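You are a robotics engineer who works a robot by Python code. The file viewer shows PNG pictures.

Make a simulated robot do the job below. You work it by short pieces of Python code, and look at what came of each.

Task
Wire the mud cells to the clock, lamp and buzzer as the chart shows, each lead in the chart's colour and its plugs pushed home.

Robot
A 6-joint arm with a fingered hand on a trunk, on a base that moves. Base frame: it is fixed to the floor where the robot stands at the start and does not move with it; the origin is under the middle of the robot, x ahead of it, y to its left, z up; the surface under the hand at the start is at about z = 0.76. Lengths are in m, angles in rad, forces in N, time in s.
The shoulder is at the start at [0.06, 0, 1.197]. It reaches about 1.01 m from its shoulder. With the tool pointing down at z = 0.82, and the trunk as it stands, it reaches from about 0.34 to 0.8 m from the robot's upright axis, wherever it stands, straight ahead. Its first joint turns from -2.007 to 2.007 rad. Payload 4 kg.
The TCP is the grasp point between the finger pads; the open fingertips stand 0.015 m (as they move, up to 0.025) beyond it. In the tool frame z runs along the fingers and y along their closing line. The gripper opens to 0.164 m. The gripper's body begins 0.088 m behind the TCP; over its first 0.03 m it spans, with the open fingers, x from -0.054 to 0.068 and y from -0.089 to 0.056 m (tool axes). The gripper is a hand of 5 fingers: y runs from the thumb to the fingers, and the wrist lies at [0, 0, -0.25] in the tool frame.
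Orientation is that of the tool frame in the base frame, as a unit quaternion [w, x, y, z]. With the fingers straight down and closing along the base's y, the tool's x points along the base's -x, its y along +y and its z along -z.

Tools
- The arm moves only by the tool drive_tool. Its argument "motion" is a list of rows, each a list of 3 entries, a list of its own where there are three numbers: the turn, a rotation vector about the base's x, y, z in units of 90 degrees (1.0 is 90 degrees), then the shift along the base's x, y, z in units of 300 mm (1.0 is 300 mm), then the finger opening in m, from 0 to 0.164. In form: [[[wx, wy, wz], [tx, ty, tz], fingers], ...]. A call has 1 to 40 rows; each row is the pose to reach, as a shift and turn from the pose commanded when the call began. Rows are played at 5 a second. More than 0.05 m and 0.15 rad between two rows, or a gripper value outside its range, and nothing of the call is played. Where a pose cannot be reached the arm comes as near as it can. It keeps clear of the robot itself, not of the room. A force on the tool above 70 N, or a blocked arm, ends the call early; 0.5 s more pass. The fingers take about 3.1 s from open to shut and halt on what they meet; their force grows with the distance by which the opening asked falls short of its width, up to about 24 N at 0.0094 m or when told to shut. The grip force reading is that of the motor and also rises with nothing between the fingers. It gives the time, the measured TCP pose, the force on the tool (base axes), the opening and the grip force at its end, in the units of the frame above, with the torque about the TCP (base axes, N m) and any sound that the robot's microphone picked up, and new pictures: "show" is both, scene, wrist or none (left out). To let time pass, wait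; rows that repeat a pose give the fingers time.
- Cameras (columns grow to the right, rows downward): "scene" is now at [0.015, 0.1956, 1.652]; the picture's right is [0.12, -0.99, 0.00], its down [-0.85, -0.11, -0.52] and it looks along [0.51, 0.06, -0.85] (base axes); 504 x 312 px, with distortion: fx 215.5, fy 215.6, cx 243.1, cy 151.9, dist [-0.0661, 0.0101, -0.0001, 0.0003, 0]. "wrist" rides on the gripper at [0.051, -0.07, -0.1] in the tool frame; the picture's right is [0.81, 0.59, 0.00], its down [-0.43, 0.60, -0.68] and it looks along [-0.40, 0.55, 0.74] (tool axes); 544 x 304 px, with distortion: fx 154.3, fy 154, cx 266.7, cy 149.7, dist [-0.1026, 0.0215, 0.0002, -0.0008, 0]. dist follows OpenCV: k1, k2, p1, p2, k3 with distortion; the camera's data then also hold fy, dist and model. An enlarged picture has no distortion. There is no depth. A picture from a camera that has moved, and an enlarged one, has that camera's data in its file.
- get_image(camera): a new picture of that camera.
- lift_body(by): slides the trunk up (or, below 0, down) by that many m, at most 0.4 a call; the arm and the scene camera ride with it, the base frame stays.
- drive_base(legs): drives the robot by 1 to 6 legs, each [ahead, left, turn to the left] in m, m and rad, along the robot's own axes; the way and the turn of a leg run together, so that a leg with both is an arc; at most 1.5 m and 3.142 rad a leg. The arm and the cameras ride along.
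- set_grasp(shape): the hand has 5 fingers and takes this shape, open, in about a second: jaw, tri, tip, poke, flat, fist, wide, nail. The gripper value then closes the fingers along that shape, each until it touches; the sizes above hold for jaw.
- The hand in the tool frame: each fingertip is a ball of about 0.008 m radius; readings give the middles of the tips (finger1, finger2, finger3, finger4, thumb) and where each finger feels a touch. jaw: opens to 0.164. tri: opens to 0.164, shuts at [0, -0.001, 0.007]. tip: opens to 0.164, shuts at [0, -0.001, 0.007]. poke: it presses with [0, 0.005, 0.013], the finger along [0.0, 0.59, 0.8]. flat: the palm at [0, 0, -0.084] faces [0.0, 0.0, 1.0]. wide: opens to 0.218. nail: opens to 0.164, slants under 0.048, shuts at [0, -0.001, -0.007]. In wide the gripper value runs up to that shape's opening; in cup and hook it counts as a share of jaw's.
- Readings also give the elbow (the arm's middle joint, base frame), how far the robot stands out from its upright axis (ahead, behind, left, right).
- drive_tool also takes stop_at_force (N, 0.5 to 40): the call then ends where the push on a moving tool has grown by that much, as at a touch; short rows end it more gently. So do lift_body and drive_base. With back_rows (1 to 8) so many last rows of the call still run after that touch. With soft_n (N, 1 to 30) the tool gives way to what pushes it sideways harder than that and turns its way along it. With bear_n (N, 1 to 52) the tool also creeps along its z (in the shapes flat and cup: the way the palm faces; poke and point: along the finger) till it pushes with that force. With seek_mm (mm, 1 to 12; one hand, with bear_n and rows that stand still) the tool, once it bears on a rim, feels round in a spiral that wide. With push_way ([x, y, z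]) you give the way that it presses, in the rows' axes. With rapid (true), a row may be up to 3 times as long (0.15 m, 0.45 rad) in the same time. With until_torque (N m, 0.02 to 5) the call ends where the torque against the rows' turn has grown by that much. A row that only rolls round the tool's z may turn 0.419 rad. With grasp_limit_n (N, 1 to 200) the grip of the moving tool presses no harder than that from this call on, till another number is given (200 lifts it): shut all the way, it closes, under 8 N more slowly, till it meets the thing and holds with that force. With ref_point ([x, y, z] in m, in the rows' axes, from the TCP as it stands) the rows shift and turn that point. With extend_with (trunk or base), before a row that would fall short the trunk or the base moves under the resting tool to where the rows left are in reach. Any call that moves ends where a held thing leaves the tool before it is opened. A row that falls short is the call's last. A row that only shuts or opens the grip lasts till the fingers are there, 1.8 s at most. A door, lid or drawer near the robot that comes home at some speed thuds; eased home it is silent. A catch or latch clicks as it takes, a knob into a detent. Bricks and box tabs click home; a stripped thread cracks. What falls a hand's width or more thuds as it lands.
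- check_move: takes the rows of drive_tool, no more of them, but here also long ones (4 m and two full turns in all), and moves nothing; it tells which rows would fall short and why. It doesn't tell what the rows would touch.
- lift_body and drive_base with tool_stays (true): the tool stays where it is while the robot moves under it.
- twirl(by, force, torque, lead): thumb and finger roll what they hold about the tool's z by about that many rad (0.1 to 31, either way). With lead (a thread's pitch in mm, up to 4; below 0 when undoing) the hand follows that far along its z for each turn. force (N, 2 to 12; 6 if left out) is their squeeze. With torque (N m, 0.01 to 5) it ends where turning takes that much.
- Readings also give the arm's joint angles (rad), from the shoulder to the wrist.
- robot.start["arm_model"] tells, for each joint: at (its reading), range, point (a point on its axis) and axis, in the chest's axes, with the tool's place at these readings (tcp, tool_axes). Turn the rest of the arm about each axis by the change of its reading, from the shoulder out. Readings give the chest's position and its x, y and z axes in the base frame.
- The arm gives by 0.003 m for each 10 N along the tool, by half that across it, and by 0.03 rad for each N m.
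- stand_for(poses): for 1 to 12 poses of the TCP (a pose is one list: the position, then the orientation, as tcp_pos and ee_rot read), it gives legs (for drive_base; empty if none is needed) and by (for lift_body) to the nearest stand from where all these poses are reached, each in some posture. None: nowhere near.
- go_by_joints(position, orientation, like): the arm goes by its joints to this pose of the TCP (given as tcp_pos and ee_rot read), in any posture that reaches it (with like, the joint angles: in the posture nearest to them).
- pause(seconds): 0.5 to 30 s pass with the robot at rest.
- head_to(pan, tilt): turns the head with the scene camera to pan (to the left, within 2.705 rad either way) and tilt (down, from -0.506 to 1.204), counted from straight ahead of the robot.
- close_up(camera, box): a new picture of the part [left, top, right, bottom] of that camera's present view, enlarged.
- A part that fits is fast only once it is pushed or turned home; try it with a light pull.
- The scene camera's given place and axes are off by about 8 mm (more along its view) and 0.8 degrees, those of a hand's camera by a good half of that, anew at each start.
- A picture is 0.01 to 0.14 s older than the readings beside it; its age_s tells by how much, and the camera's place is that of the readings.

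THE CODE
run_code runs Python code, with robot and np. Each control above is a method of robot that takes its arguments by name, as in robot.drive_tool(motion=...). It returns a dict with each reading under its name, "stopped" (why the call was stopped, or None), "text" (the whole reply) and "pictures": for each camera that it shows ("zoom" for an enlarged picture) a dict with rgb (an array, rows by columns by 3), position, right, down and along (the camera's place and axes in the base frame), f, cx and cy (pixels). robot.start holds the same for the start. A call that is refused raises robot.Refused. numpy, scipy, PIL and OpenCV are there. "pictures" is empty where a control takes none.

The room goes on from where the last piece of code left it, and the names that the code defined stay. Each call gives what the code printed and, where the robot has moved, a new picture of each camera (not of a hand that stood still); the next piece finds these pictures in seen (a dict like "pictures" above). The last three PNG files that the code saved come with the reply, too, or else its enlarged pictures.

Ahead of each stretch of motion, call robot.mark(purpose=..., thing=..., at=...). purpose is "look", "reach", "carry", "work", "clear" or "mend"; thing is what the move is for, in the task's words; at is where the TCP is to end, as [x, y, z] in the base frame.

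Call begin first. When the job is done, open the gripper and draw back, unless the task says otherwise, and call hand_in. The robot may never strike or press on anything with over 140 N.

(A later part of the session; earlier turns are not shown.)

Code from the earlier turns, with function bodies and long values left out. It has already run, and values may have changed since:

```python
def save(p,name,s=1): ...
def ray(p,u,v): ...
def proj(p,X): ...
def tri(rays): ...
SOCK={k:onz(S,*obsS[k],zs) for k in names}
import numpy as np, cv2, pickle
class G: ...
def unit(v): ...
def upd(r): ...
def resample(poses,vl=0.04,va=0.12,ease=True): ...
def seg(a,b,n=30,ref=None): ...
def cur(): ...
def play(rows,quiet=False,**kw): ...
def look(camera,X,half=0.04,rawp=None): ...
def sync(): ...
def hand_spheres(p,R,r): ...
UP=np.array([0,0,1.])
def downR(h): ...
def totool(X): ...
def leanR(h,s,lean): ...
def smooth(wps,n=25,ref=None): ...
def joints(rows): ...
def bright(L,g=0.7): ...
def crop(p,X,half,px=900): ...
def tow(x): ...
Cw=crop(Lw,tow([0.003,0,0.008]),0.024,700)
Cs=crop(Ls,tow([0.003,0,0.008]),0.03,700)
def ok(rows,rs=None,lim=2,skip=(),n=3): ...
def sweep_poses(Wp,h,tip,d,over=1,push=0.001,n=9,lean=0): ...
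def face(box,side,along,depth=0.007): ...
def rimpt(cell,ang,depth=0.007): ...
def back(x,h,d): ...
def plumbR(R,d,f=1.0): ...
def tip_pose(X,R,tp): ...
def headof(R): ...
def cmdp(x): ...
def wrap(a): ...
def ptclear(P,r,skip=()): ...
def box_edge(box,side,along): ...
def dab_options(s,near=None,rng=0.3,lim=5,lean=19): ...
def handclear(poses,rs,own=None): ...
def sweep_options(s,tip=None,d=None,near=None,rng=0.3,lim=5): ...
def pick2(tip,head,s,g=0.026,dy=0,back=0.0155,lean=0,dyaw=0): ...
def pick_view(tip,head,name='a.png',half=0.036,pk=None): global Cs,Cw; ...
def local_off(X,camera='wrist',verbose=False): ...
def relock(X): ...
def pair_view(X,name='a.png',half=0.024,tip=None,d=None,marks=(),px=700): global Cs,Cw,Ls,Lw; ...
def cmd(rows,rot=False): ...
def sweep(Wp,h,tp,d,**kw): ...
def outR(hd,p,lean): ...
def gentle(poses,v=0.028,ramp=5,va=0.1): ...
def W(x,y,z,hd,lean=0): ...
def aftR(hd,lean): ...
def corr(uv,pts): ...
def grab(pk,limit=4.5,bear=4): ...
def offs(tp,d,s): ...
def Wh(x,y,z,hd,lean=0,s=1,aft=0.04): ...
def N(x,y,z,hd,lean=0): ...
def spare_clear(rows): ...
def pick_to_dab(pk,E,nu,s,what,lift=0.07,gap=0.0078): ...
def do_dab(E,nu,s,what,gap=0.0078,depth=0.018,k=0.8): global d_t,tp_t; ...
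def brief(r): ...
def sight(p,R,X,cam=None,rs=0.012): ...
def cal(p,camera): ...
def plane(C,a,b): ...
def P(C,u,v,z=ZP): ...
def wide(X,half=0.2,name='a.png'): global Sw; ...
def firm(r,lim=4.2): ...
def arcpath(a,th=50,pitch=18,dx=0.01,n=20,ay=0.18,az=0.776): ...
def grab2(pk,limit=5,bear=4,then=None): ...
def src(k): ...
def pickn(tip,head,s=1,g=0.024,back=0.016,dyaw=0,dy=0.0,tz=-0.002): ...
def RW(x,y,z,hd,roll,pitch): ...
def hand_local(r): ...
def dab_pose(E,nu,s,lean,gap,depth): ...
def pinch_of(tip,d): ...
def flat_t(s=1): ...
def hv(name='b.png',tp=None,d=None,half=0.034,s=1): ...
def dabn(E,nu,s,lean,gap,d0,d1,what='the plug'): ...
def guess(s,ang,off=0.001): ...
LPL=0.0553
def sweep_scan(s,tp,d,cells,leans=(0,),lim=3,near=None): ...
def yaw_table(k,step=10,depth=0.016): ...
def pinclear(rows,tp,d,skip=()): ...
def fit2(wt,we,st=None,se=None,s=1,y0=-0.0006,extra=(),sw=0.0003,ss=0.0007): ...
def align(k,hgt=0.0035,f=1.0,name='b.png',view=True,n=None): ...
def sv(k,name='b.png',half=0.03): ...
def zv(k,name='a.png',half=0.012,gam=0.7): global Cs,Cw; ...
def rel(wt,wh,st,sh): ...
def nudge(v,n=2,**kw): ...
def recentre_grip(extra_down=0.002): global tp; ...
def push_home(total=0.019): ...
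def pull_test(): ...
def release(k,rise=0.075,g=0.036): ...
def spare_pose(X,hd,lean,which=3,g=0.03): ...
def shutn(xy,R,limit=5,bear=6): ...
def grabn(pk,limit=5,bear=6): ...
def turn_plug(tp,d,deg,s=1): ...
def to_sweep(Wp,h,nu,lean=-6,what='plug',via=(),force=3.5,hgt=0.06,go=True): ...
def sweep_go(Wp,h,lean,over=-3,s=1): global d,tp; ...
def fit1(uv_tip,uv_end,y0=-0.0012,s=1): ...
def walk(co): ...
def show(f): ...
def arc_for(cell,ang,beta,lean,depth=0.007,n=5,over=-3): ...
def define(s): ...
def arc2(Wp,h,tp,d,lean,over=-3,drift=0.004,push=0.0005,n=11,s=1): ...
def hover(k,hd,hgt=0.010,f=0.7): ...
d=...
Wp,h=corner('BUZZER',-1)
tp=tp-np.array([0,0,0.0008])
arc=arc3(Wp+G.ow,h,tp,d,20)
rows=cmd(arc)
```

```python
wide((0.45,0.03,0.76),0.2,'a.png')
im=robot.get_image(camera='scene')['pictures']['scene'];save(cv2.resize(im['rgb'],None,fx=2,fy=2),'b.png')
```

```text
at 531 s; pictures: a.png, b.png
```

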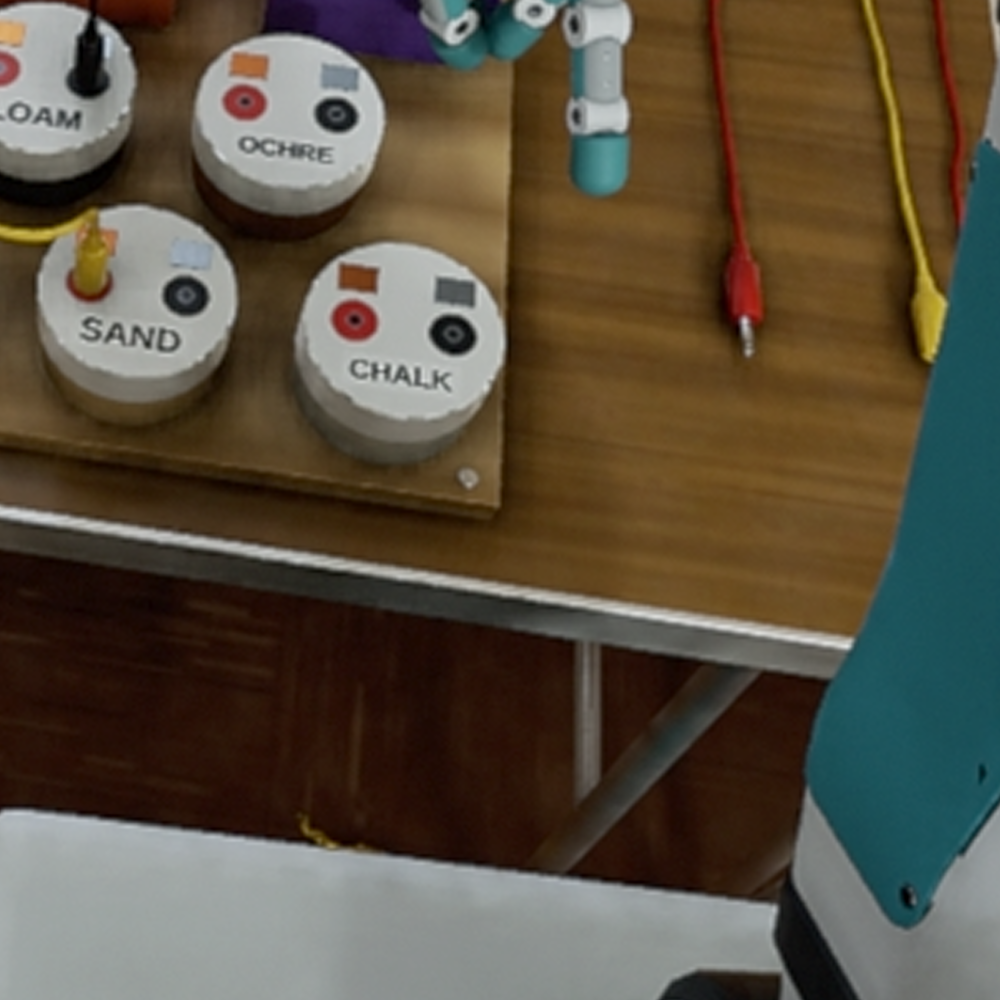

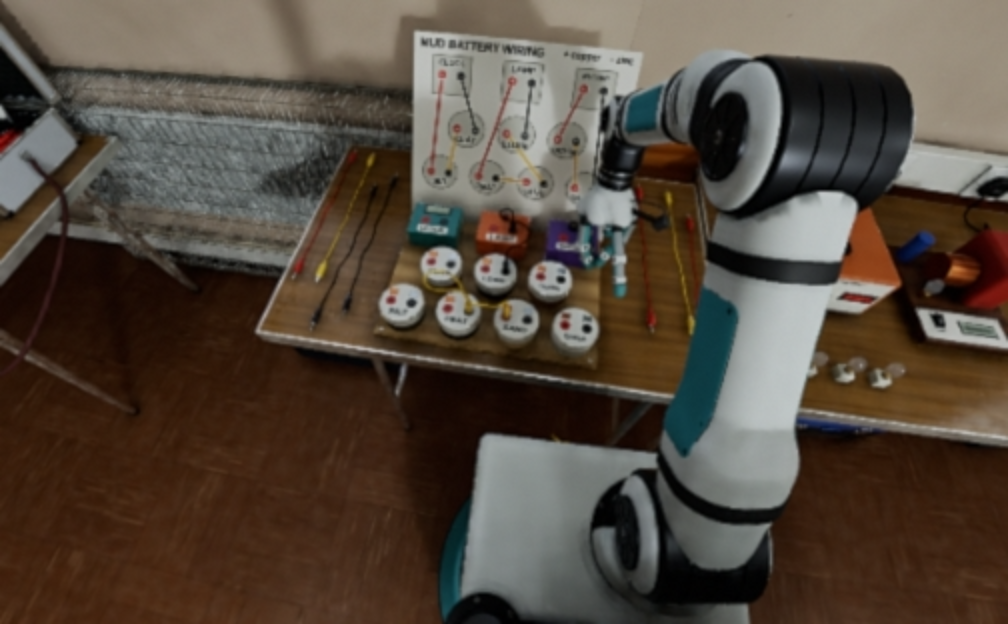

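```python
print([P(Sw,305,822,h_).round(3) for h_ in (0,0.3)],[P(Sw,350,848,h_).round(3) for h_ in (0,0.3)])
sync();G.cg=0.004;a=cur()
pp=resample(smooth([(a[0],a[1],0.004),(a[0]+np.array([-0.008,-0.005,0.05]),leanR(0,-1,14),0.02),(np.array([0.62,0.02,0.93]),downR(180),0.04)]),vl=0.035)
G.spare='both'
if ok(pp[1:]):
    robot.mark(purpose='mend',thing='yellow lead that fell to the floor: back off to see and fetch it',at=[0.30,0.02,0.93])
    r=play(pp,grasp_limit_n=200)
    r=upd(robot.drive_base(legs=[[-0.32,0,0]]));brief(r);sync();print(G.cp)
    wide((0.42,0.03,0.0),0.35,'a.png')
```

```text
[array([0.523, 0.004, 0.   ]), array([0.44 , 0.043, 0.3  ])] [array([ 0.508, -0.03 ,  0.   ]), array([0.428, 0.016, 0.3  ])]
5 rows [(18.9, 'BUZZER', 'spare3', 0), (35.2, 'chart', 'spare3', 0), (48.5, 'OCHRE', 'tip1', 0)] {'err': 0.0, 'step': [0.01, 0.1, 0.07, 0.01, 0.07, 0.01], 'j6': (1.02, 1.21), 'j7': (-1.53, -1.49), 'end': [-0.04, 0.16, 1.96, 0.0, 1.02, -1.53]}
532.3  tcp [0.6186, 0.0201, 0.9299] F [0.0, -0.2, 0.9] gap 0.0313 0.0 touch None  j [-0.04, 0.16, 1.96, 0.0, 1.02, -1.53]
    off target mm [-1.4  0.1 -0.1] deg [0. 0. 0.]
534.6  tcp [0.3019, 0.018, 0.929] F [0.5, -0.4, 0.9] gap 0.04 0.0 touch None  j [-0.04, 0.16, 1.96, 0.0, 1.02, -1.53]
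[-0.2165  0.0011  1.0169]
at 535 s; pictures: scene, wrist, a.png
```

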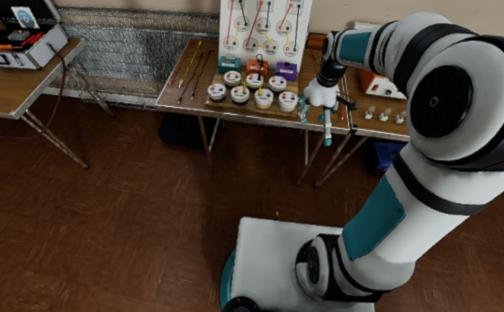

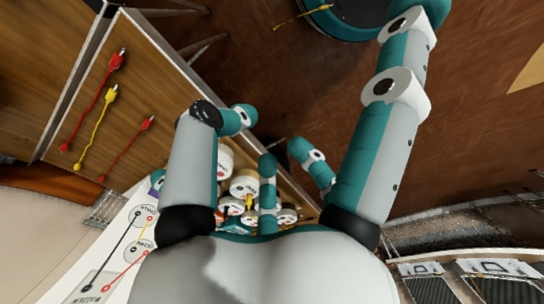

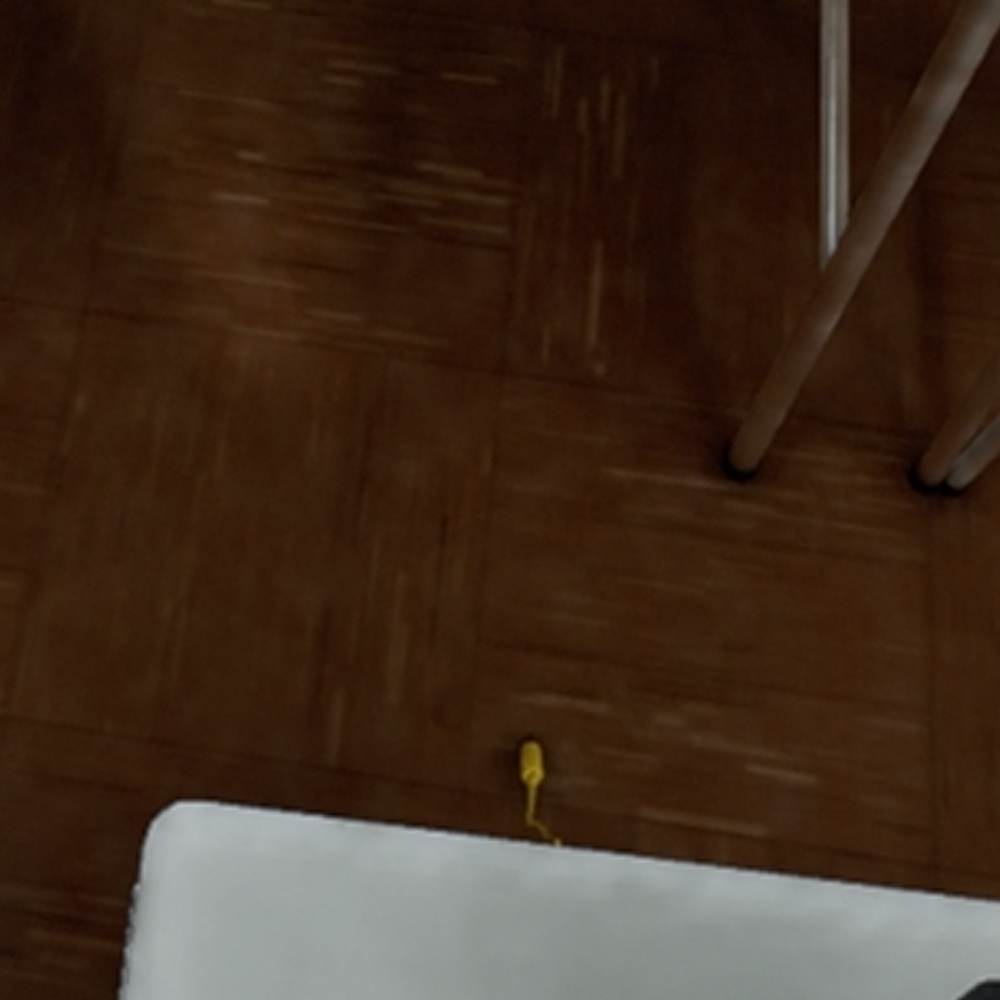

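```python
zw=robot.close_up(camera='wrist',box=[262,0,352,50])['pictures']['zoom']
Z=cal(zw,'wrist');im=cv2.resize(bright(Z,0.6)['rgb'],None,fx=2.5,fy=2.5,interpolation=cv2.INTER_CUBIC);save(im,'a.png');print(zw['rgb'].shape)
```

```text
(307, 544, 3)
at 535 s; pictures: a.png
```

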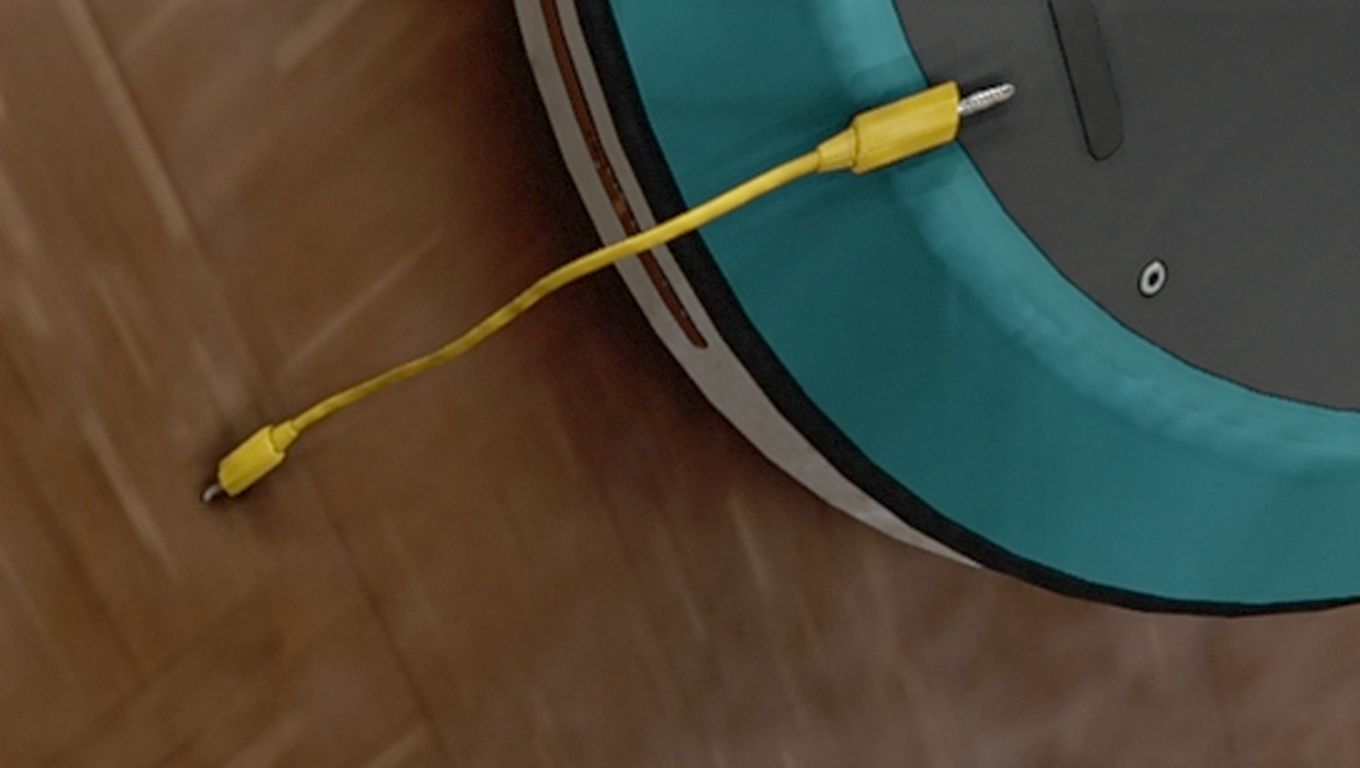

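```python
X0=P(Z,209/2.5,494/2.5,0.002);print('tip on floor',X0)
Ls=crop(bright(look('scene',X0+np.array([-0.03,0,0.04]),0.08),0.6),X0+np.array([-0.03,0,0.04]),0.08,800);save(Ls['rgb'],'b.png')
wp=[(209,494),(228,478),(272,444),(298,426),(380,382),(450,350),(540,290),(630,245),(720,203),(818,158),(858,142),(958,107),(1012,91)]
for u,v in wp:
    o,r_=ray(Z,u/2.5,v/2.5);print((u,v),[ (o+r_*((h_-o[2])/r_[2]))[:2].round(3).tolist() for h_ in (0,0.15,0.3)])
print(Ls['position'])
```

```text
tip on floor [0.2509 0.0019 0.002 ]
(209, 494) [[0.251, 0.002], [0.251, -0.006], [0.25, -0.015]]
(228, 478) [[0.241, 0.002], [0.242, -0.006], [0.244, -0.014]]
(272, 444) [[0.22, 0.004], [0.224, -0.004], [0.228, -0.013]]
(298, 426) [[0.208, 0.006], [0.214, -0.003], [0.22, -0.012]]
(380, 382) [[0.172, 0.015], [0.184, 0.005], [0.195, -0.005]]
(450, 350) [[0.144, 0.024], [0.159, 0.012], [0.174, 0.001]]
(540, 290) [[0.105, 0.03], [0.126, 0.017], [0.147, 0.005]]
(630, 245) [[0.069, 0.04], [0.095, 0.026], [0.121, 0.012]]
(720, 203) [[0.035, 0.05], [0.066, 0.035], [0.097, 0.02]]
(818, 158) [[-0.002, 0.061], [0.035, 0.044], [0.071, 0.028]]
(858, 142) [[-0.016, 0.066], [0.022, 0.049], [0.061, 0.031]]
(958, 107) [[-0.051, 0.08], [-0.008, 0.061], [0.036, 0.041]]
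(1012, 91) [[-0.07, 0.089], [-0.024, 0.068], [0.023, 0.047]]
[-0.2019  0.1938  1.4713]
at 535 s; pictures: b.png
```

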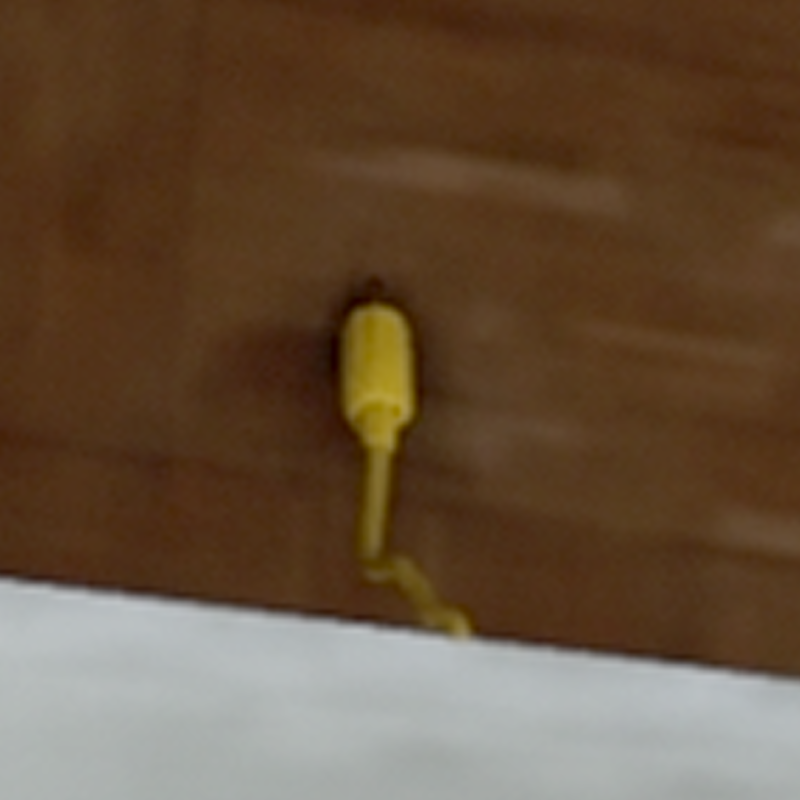

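```python
def closest_on(poly_px,C,sc,o,r_):
    best=None
    for (a_,b_) in zip(poly_px[:-1],poly_px[1:]):
        for t in np.linspace(0,1,30):
            u,v=np.array(a_)+(np.array(b_)-a_)*t
            X,e=tri([ray(C,u/sc,v/sc),(o,r_)])
            if best is None or e[0]<best[0]: best=(e[0],X)
    return best
print(tri([ray(Z,209/2.5,494/2.5),ray(Ls,375,283)]),tri([ray(Z,298/2.5,426/2.5),ray(Ls,379,446)]),tri([ray(Z,275/2.5,441/2.5),ray(Ls,379,408)]))
for uv in ((375,500),(372,560),(400,570),(440,618),(465,622)): print(uv,closest_on(wp[3:10],Z,2.5,*ray(Ls,*uv)))
yaw_table('SAND-',step=10)
cam_=np.array([0.115,0.194,1.47])
print(' '.join('%d:%d'%(hd,sight(SOCK['SAND-']+UP*0.042,downR(hd),SOCK['SAND-']+UP*0.003,cam=cam_)[0]) for hd in range(-80,240,10)))
yaw_table('LOAM+',step=10)
print(' '.join('%d:%d'%(hd,sight(SOCK['LOAM+']+UP*0.042,downR(hd),SOCK['LOAM+']+UP*0.003,cam=cam_)[0]) for hd in range(-80,240,10)))
```

```text
(array([0.2517, 0.0026, 0.014 ]), [np.float64(0.0016664652138969145), np.float64(0.0016664652138968753)]) (array([0.2101, 0.0048, 0.0435]), [np.float64(0.001324981449917008), np.float64(0.0013249814499169718)]) (array([0.2201, 0.0037, 0.035 ]), [np.float64(0.001536922045217249), np.float64(0.0015369220452172328)])
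(375, 500) (np.float64(1.754876432254922e-05), array([0.201 , 0.0058, 0.04  ]))
(372, 560) (np.float64(6.991797719887056e-05), array([0.1827, 0.0092, 0.0637]))
(400, 570) (np.float64(4.4117871774925094e-05), array([0.1656, 0.0115, 0.1217]))
(440, 618) (np.float64(9.038635190604808e-05), array([0.1406, 0.0129, 0.1862]))
(465, 622) (np.float64(1.7789054533424877e-05), array([0.1322, 0.0128, 0.2168]))
SAND- -180:5 -170:-1 -160:-6 -150:-10 -140:-10 -130:-5 -120:1 -110:6 -100:8 -90:8 -80:-5 -70:-8 -60:8 -50:8 -40:7 -30:2 -20:-4 -10:-10 0:-10 10:-10 20:-2 30:4 40:8 50:8 60:2 70:-15 80:3 90:8 100:8 110:4 120:-2 130:-8 140:-10 150:-10 160:-4 170:2
-80:-1 -70:-4 -60:-8 -50:-5 -40:-1 -30:1 -20:3 -10:5 0:4 10:-6 20:-3 30:6 40:4 50:2 60:0 70:-2 80:-6 90:-7 100:-2 110:-1 120:-14 130:-6 140:6 150:-2 160:-7 170:3 180:5 190:3 200:1 210:-1 220:-5 230:-8
LOAM+ -180:-10 -170:-10 -160:-2 -150:4 -140:8 -130:8 -120:8 -110:8 -100:8 -90:8 -80:8 -70:4 -60:-2 -50:-8 -40:-11 -30:-10 -20:-4 -10:2 0:-3 10:-11 20:-6 30:-10 40:-10 50:-5 60:1 70:6 80:8 90:8 100:8 110:8 120:8 130:8 140:4 150:-13 160:-4 170:-10
-80:4 -70:2 -60:0 -50:-2 -40:-1 -30:2 -20:3 -10:5 0:7 10:8 20:-4 30:-3 40:9 50:7 60:5 70:3 80:2 90:-2 100:-2 110:0 120:3 130:-7 140:-3 150:8 160:1 170:-8 180:4 190:8 200:6 210:4 220:2 230:-1
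at 535 s; pictures: none, as the robot has not moved
```

```python
a=cur()
pp=resample(smooth([a,(np.array([0.262,0.01,0.87]),downR(110),0.04),(np.array([0.255,0.005,0.78]),downR(30),0.04),(np.array([0.258,0.002,0.72]),downR(-10),0.038)]),vl=0.04,va=0.145)
G.spare='out'
if ok(pp):
    robot.mark(purpose='mend',thing='yellow lead on the floor: go down to its lower plug',at=[0.258,0.002,0.07])
    r=play(pp)
    r=upd(robot.lift_body(by=-0.4));brief(r);sync();print(G.cp)
    a=cur();b=(np.array([0.258,0.002,0.075]),leanR(-10,1,4),0.036)
    pp=resample(seg(a,b),vl=0.04);j=joints(pp);print(j)
    im=cv2.resize(robot.get_image(camera='wrist')['pictures']['wrist']['rgb'],None,fx=2,fy=2);save(im,'a.png')
```

```text
25 rows [(18.1, 'table', 'spare0', 24), (56.5, 'board', 'spare0', 24), (80.5, 'CHALK', 'spare0', 22)] {'err': 0.0, 'step': [0.0, 0.03, 0.02, 0.0, 0.03, 0.14], 'j6': (0.47, 1.01), 'j7': (-1.48, 1.75), 'end': [-0.01, 0.48, 2.19, 0.0, 0.47, 1.75]}
540.1  tcp [0.2565, 0.0016, 0.72] F [-0.2, 0.2, -0.8] gap 0.0401 0.0 touch None  j [-0.0, 0.47, 2.19, -0.0, 0.48, 1.75]
    off target mm [-1.5 -0.4  0. ] deg [-0.08  0.35  0.02]
545.4  tcp [0.257, 0.0011, 0.3215] F [0.1, 0.6, -0.1] gap 0.0386 0.0 touch None  j [-0.01, 0.47, 2.19, -0.0, 0.48, 1.75]
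[-0.2175  0.0008  0.6158]
{'err': 0.0, 'step': [0.0, 0.11, 0.07, 0.01, 0.06, 0.01], 'j6': (np.float64(0.21), np.float64(0.46)), 'j7': (np.float64(1.68), np.float64(1.75)), 'end': [-0.0, 1.17, 1.84, 0.06, 0.21, 1.68]}
at 545 s; pictures: scene, wrist, a.png
```

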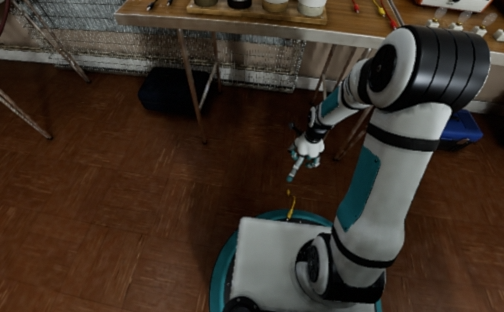

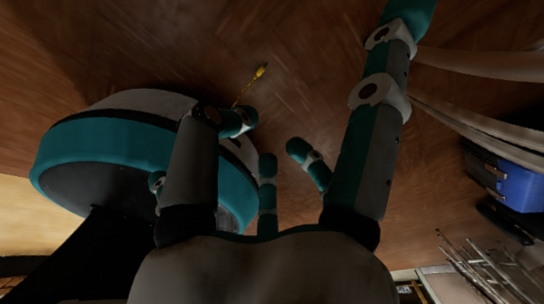

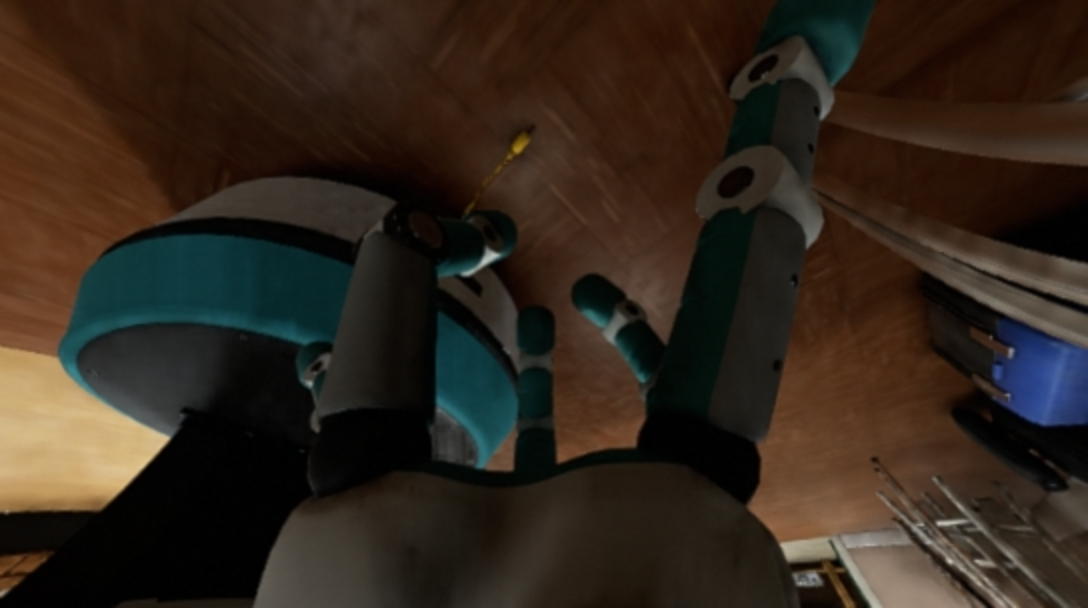

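```python
r=upd(robot.lift_body(by=-0.12));sync()
a=cur();b=(np.array([0.257,0.003,0.062]),leanR(-10,1,4),0.036)
pp=resample(seg(a,b),vl=0.035);print(joints(pp))
r=play(pp,stop_at_force=None) if False else play(pp)
G.ow=np.zeros(3);G.os=np.zeros(3)
X=np.array([0.228,0.004,0.022]);pair_view(X,'b.png',half=0.05)
save(np.hstack([bright(Cw,0.6)['rgb'],bright(Cs,0.6)['rgb']]),'b.png')
```

```text
{'err': 0.0, 'step': [0.0, 0.09, 0.04, 0.01, 0.04, 0.01], 'j6': (np.float64(0.32), np.float64(0.47)), 'j7': (np.float64(1.71), np.float64(1.75)), 'end': [-0.0, 0.87, 2.02, 0.04, 0.32, 1.71]}
549.8  tcp [0.2574, 0.0041, 0.0621] F [0.5, -1.2, 0.4] gap 0.035 0.0 touch None  j [-0.01, 0.87, 2.02, 0.03, 0.31, 1.72]
    off target mm [0.4 1.1 0.1] deg [-0.25 -0.18  0.02]
at 550 s; pictures: scene, wrist, b.png
```

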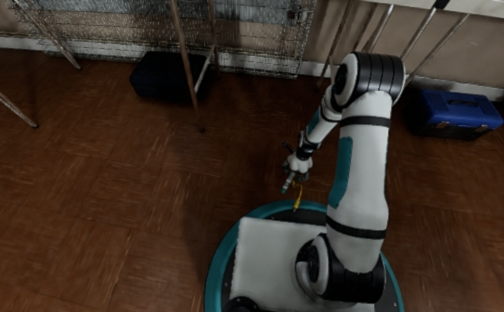

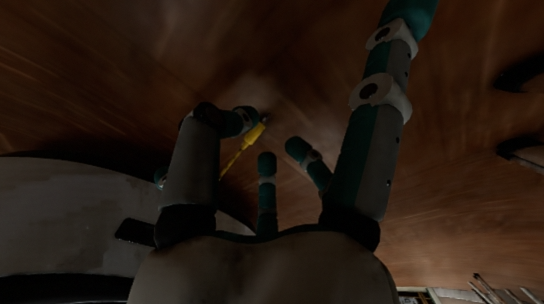

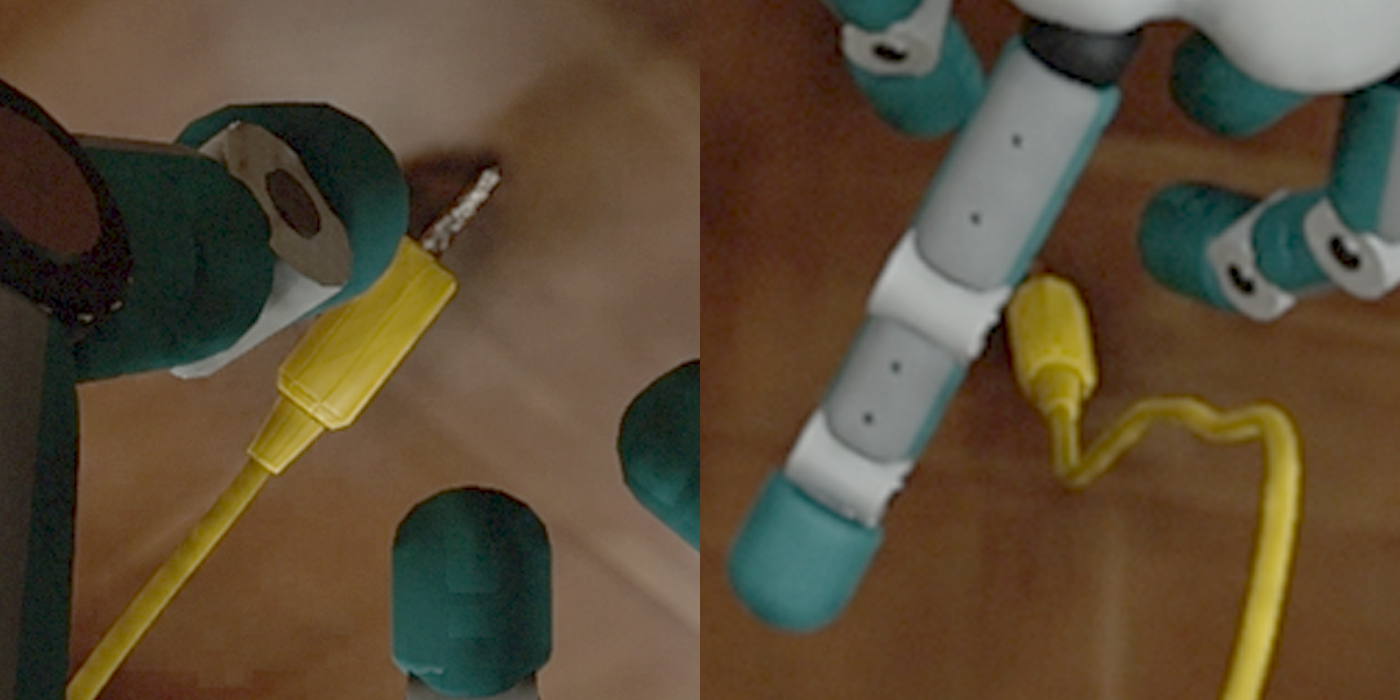

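```python
T0=P(Cw,489,178,0.002)
o,r_=ray(Cw,265,459)
for zb in (0.02,0.025,0.03,0.033,0.036,0.04):
    B=o+r_*((zb-o[2])/r_[2]);u=unit(T0-B)
    f_=proj(Cs,T0-u*0.0145)[0];b_=proj(Cs,B)[0];m_=proj(Cs,T0-u*0.0425)[0]
    print(zb,B.round(4),'len',np.linalg.norm(T0-B).round(4),'head',np.degrees(np.arctan2(u[1],u[0])).round(1),'incl',np.degrees(np.arcsin(-u[2])).round(1),'scene front',(f_+[700,0]).round(),'boot',(m_+[700,0]).round(),'end',(b_+[700,0]).round())
print(T0)
```

```text
0.02 [ 0.1998 -0.0017  0.02  ] len 0.0562 head 3.7 incl 18.7 scene front [1050.  350.] boot [1070.  370.] end [1081.  381.]
0.025 [0.2043 0.0006 0.025 ] len 0.0538 head 1.3 incl 25.3 scene front [1049.  349.] boot [1066.  366.] end [1073.  373.]
0.03 [0.2088 0.003  0.03  ] len 0.0523 head -1.6 incl 32.4 scene front [1047.  347.] boot [1060.  360.] end [1065.  365.]
0.033 [0.2115 0.0044 0.033 ] len 0.0518 head -3.7 incl 36.8 scene front [1045.  345.] boot [1057.  357.] end [1061.  361.]
0.036 [0.2142 0.0058 0.036 ] len 0.0517 head -6.0 incl 41.1 scene front [1044.  344.] boot [1053.  353.] end [1056.  356.]
0.04 [0.2178 0.0077 0.04  ] len 0.0521 head -9.6 incl 46.9 scene front [1043.  343.] boot [1048.  348.] end [1050.  350.]
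[0.2529 0.0018 0.002 ]
at 550 s; pictures: none, as the robot has not moved
```

```python
for zb in (0.025,0.028,0.031,0.034,0.037):
    B=o+r_*((zb-o[2])/r_[2]);u=unit(T0-B)
    print(zb,'len',np.linalg.norm(T0-B).round(4),'head',np.degrees(np.arctan2(u[1],u[0])).round(1),'incl',np.degrees(np.arcsin(-u[2])).round(1),[(np.ravel(proj(Cs,X_))+[700,0]).round().tolist() for X_ in (T0,T0-u*0.0145,T0-u*0.0425,B)])
print([(np.ravel(proj(Cs,tow(t)))+[700,0]).round().tolist() for t in G.tips])
Ls=crop(bright(look('scene',X,0.03),0.55),X,0.035,700);Lw=crop(bright(look('wrist',X,0.04),0.55),X,0.035,700)
save(np.hstack([Lw['rgb'],Ls['rgb']]),'b.png');Cw,Cs=Lw,Ls
```

```text
0.025 len 0.0538 head 1.3 incl 25.3 [[1040.0, 271.0], [1049.0, 323.0], [1066.0, 426.0], [1073.0, 469.0]]
0.028 len 0.0528 head -0.4 incl 29.5 [[1040.0, 271.0], [1047.0, 318.0], [1063.0, 412.0], [1068.0, 447.0]]
0.031 len 0.0521 head -2.3 incl 33.8 [[1040.0, 271.0], [1046.0, 312.0], [1059.0, 396.0], [1064.0, 425.0]]
0.034 len 0.0517 head -4.4 incl 38.2 [[1040.0, 271.0], [1045.0, 307.0], [1056.0, 379.0], [1059.0, 404.0]]
0.037 len 0.0517 head -6.9 incl 42.6 [[1040.0, 271.0], [1044.0, 301.0], [1052.0, 361.0], [1054.0, 382.0]]
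[[1007.0, -468.0], [1218.0, 84.0], [1191.0, 226.0], [793.0, 573.0], [943.0, 84.0]]
at 550 s; pictures: b.png
```

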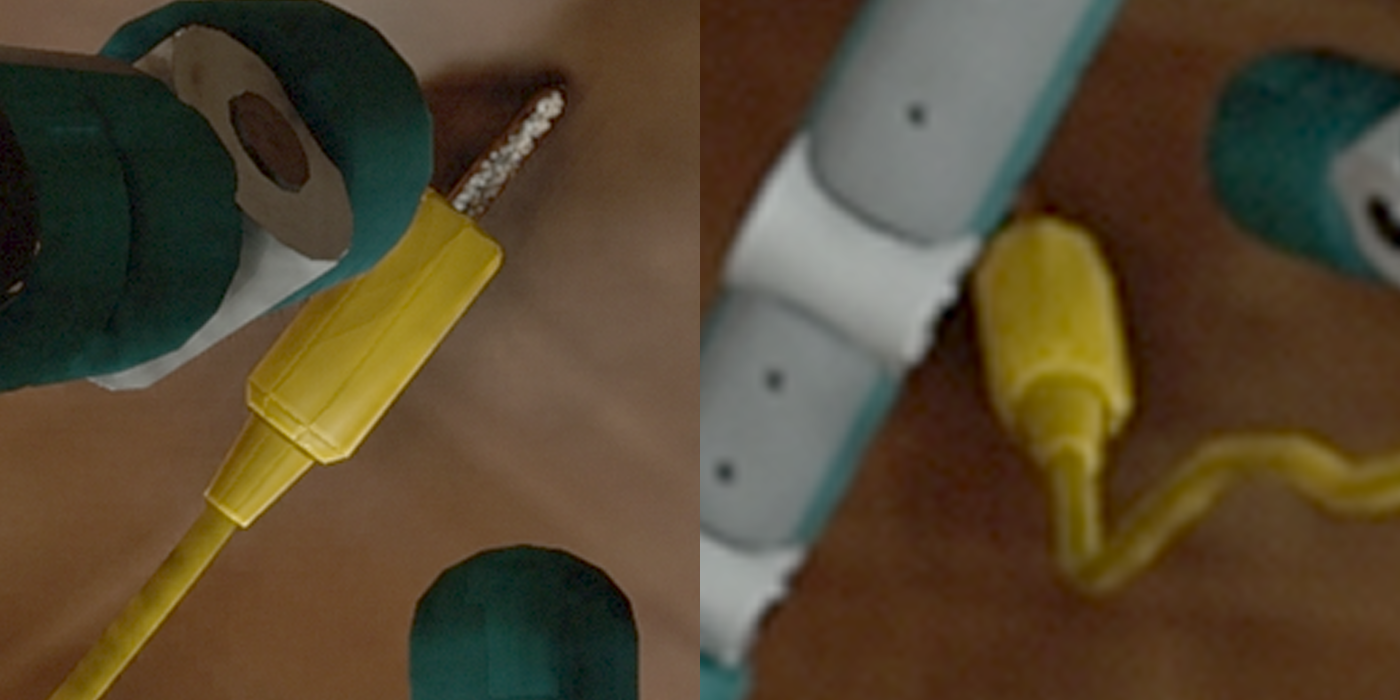

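```python
u=unit(np.array([0.8,-0.055,-0.6]));tp=totool(T0+u*0.002);d=G.R.inv().apply(u)
tp,d=fit3([('w',0.002,(551,102),0.3),('w',0.0165,(463,222),0.5),('w',0.0445,(281,430),0.5),('w',LPL,(227,510),0.3),('s',0.0165,(1040,268),1.0),('s',0.0445,(1064,412),1.0),('s',LPL,(1072,462),1.0)])
tipw=tow(tp);u=G.R.apply(d);print(tipw,u,np.degrees(np.arctan2(u[1],u[0])),np.degrees(np.arcsin(-u[2])))
R=leanR(-8,1,3);c=tipw-u*0.0305;nrm=unit(np.cross(u,np.cross(UP,u)));c=c+nrm*0.001
pk=(c-R.apply([0,-0.0012,0.0065]),R,0.03);print(pk[0],pk[0]+R.apply([-0.096,-0.031,0.002]),pk[0]+R.apply([0.096,-0.031,0.002]))
cord=np.array([[0.201,0.0058,0.04],[0.1827,0.0092,0.0637],[0.174,0.0105,0.09],[0.1656,0.0115,0.1217],[0.153,0.012,0.154],[0.1406,0.0129,0.1862]])
cord=np.vstack([np.linspace(a_,b_,5) for a_,b_ in zip(cord[:-1],cord[1:])])
G.spare='both';C_,Rr_,L_=hand_spheres(pk[0],pk[1],0.02);D_=np.linalg.norm(C_[:,None]-cord[None],axis=2).min(1)-Rr_
print(sorted([(round(x_*1000),l_) for x_,l_ in zip(D_,L_)])[:6])
pair_view(X,'b.png',half=0.04,tip=tipw,d=u)
```

```text
tip [0.002  0.0029 0.0618] down 33.1 side -5.1 pinch [-0.0247  0.0057  0.0444] to tip 0.0319 offs 45.0 res [0.5 1.8 1.8 1.8 0.9 0.1 0.4]
[0.2548 0.0014 0.0003] [ 0.7993 -0.0534 -0.5986] -3.825379925840467 36.76893055647236
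[0.2312 0.0017 0.0259] [0.1404 0.0458 0.0289] [0.3303 0.0191 0.0188]
[(9, 'spare3'), (9, 'spare3'), (9, 'spare3'), (10, 'spare3'), (11, 'spare3'), (11, 'spare3')]
at 550 s; pictures: b.png
```

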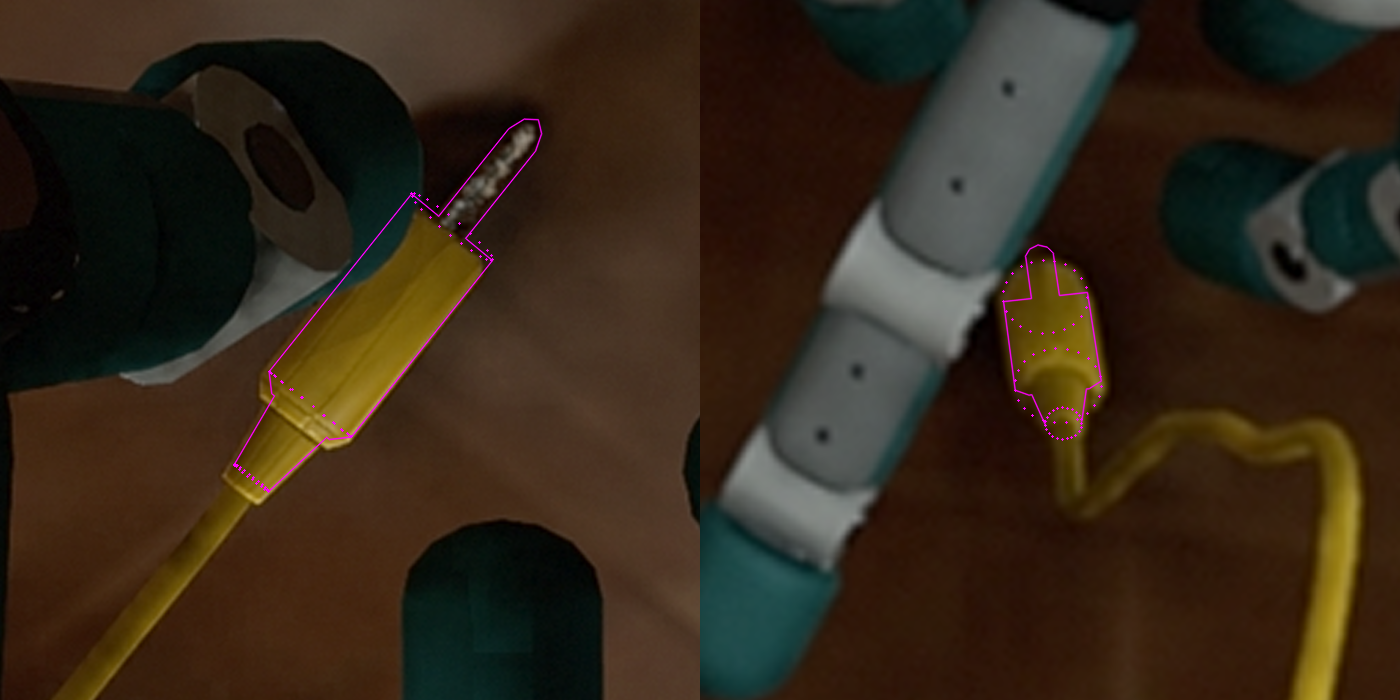

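```python
c=tipw-u*0.031+nrm*0.0003
pk=(c-R.apply([0,-0.0012,0.0065]),R,0.028)
b=cmd([pk],rot=True)[0];a=cur()
rows=resample(seg(a,b),vl=0.012)
robot.mark(purpose='mend',thing='yellow lead on the floor: pinch its lower plug',at=[float(v) for v in pk[0]])
r=play(rows+[b])
pair_view(c,'a.png',half=0.036,tip=tipw,d=u)
```

```text
551.7  tcp [0.2295, 0.0011, 0.0249] F [0.5, -0.4, -0.2] gap 0.0287 0.0 touch None  j [0.0, 0.95, 2.06, 0.07, 0.18, 1.64]
    off target mm [-0.4  0.4 -0.6] deg [ 0.1  -0.22 -0.25]
at 552 s; pictures: scene, wrist, a.png
```

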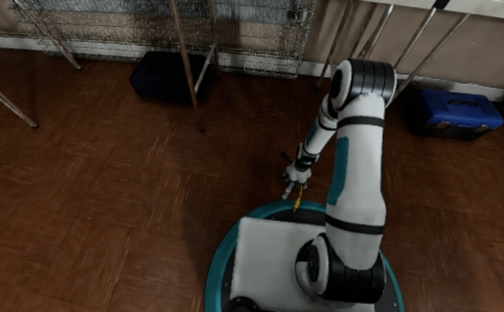

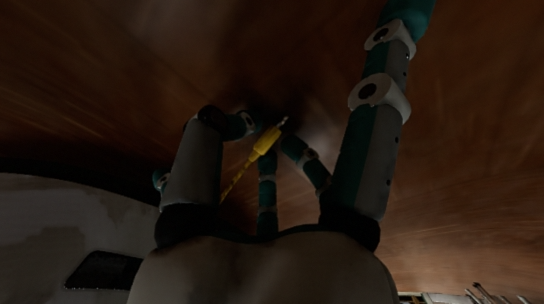

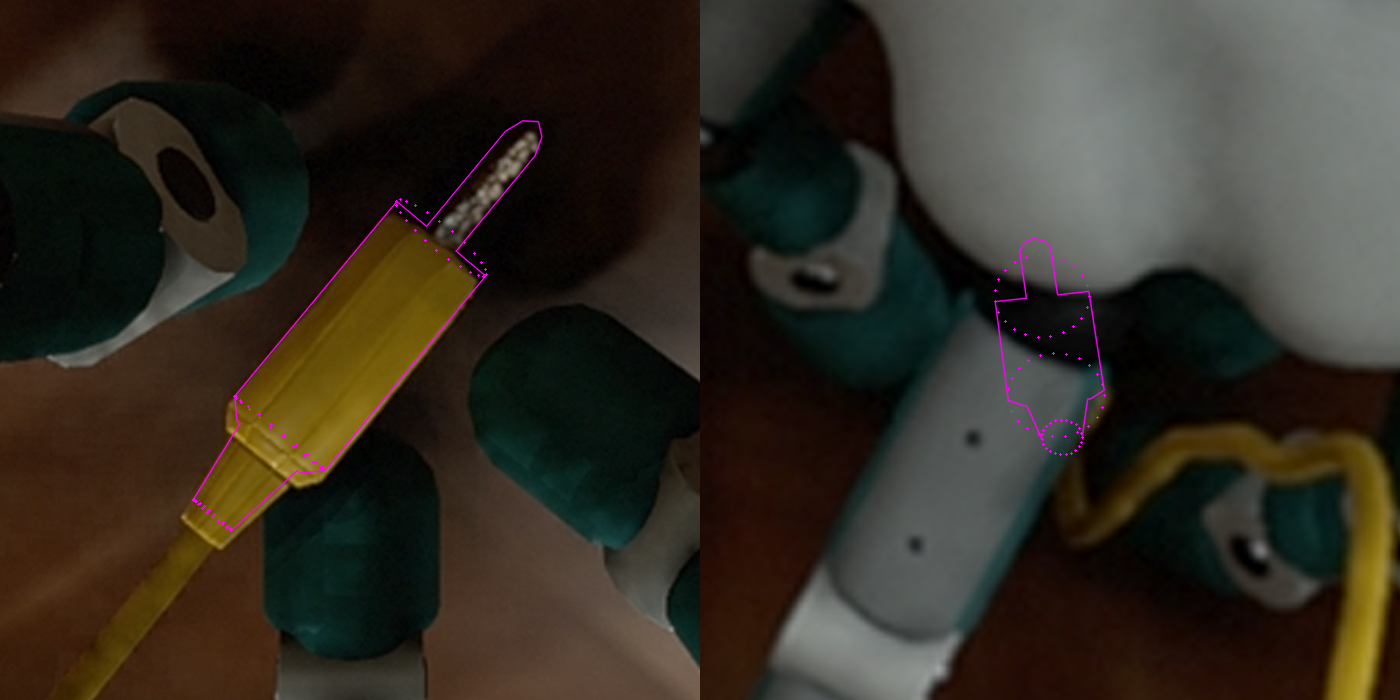

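```python
a=cur()
r=play([(a[0],a[1],0.0),(a[0],a[1],0.0)],grasp_limit_n=4)
print(G.tips[[1,2,4]].tolist())
tp=totool(tipw);d=G.R.inv().apply(u);print(tp,d,offs(tp,d,1))
hv('a.png',tp,d)
```

```text
553.4  tcp [0.2296, 0.0011, 0.025] F [0.2, 0.5, -0.1] gap 0.01 3.9 touch [None, [0.0061, 0.0051, 0.0077], [-0.0039, 0.0058, 0.0032], None, [0.0007, -0.006, 0.0055]]  j [0.0, 0.95, 2.06, 0.07, 0.18, 1.64]
    off target mm [-0.3  0.4 -0.5] deg [ 0.1  -0.22 -0.25]
[[0.0075, 0.0111, 0.0067], [-0.0075, 0.0103, 0.0061], [-0.0001, -0.0127, 0.007]]
[ 0.0261 -0.0038  0.0234] [ 0.829  -0.0584  0.5562] -0.7
at 553 s; pictures: scene, wrist, a.png
```

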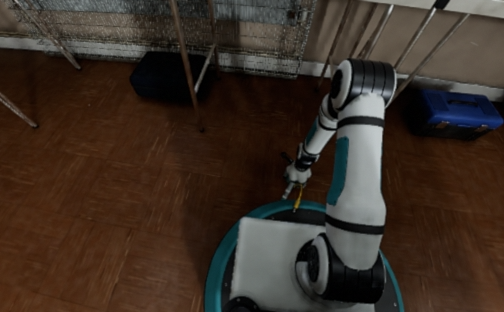

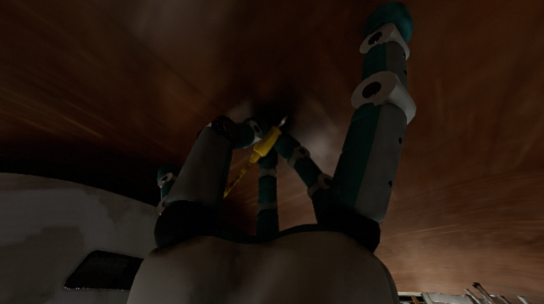

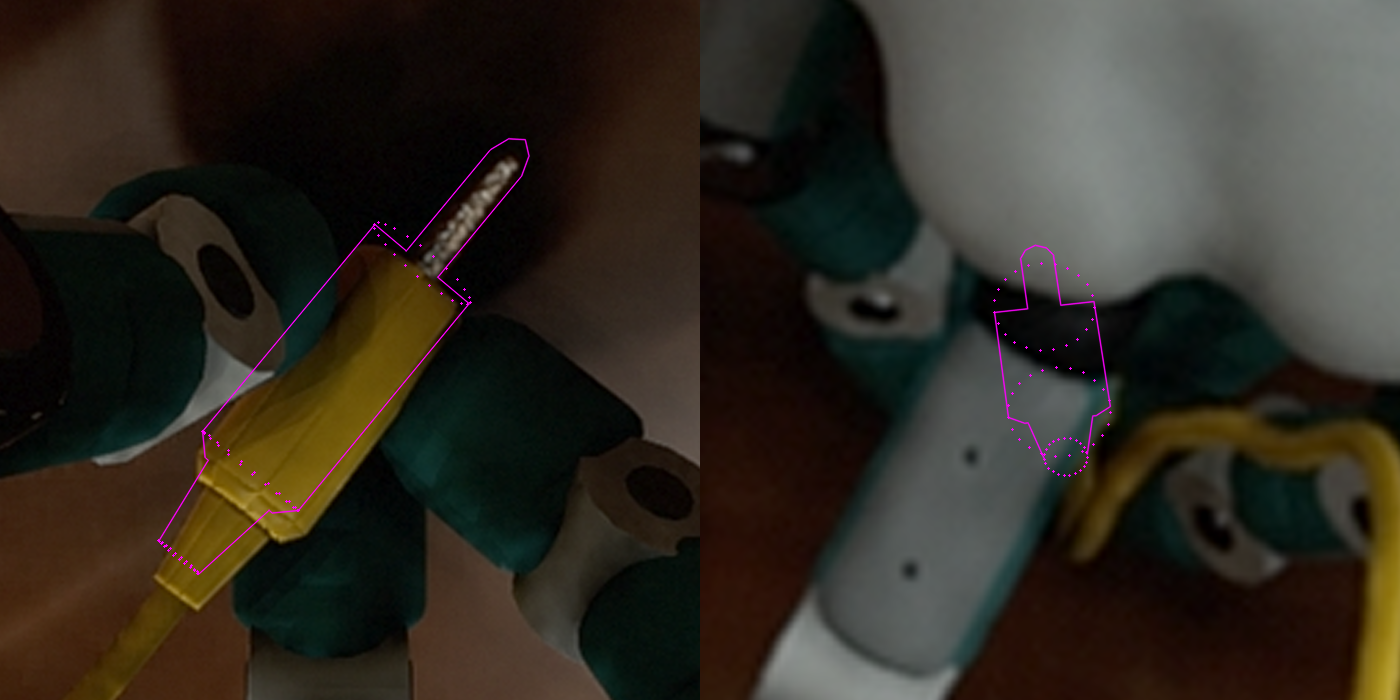

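```python
tp,d=fit1((513,156),(178,593),y0=-0.0005)
a=cur()
wps=[a,(np.array([0.245,0.002,0.06]),leanR(-8,1,2),0.0),(np.array([0.30,0.0,0.15]),downR(-8),0.0),(np.array([0.325,-0.005,0.28]),downR(-8),0.0),(np.array([0.275,-0.01,0.44]),downR(-8),0.0)]
pp=gentle(smooth(wps),v=0.03,ramp=3);j=joints(pp);print(len(pp),j)
if j['err']<0.002:
    robot.mark(purpose='mend',thing='yellow lead: lift it from the floor',at=[0.275,-0.01,0.44])
    r=play(pp);hv('a.png',tp,d)
```

```text
tip [ 0.0235 -0.0012  0.0265] len 0.0555 down 41.6 side -1.1 pinch [ 0.     -0.0005  0.0056] to tip 0.0314 offs -0.8
18 {'err': 0.0, 'step': [0.0, 0.07, 0.02, 0.02, 0.07, 0.02], 'j6': (np.float64(0.2), np.float64(1.08)), 'j7': (np.float64(1.65), np.float64(1.71)), 'end': [0.02, 0.06, 2.01, 0.0, 1.08, 1.69]}
557.5  tcp [0.2756, -0.0098, 0.4402] F [0.1, 0.3, -0.4] gap 0.0099 3.6 touch [None, [0.0063, 0.005, 0.0075], [-0.0038, 0.0056, 0.0029], None, [0.0006, -0.0077, 0.0065]]  j [0.02, 0.06, 2.0, -0.0, 1.08, 1.69]
    off target mm [0.6 0.2 0.2] deg [-0.11  0.12 -0.15]
at 558 s; pictures: scene, wrist, a.png
```

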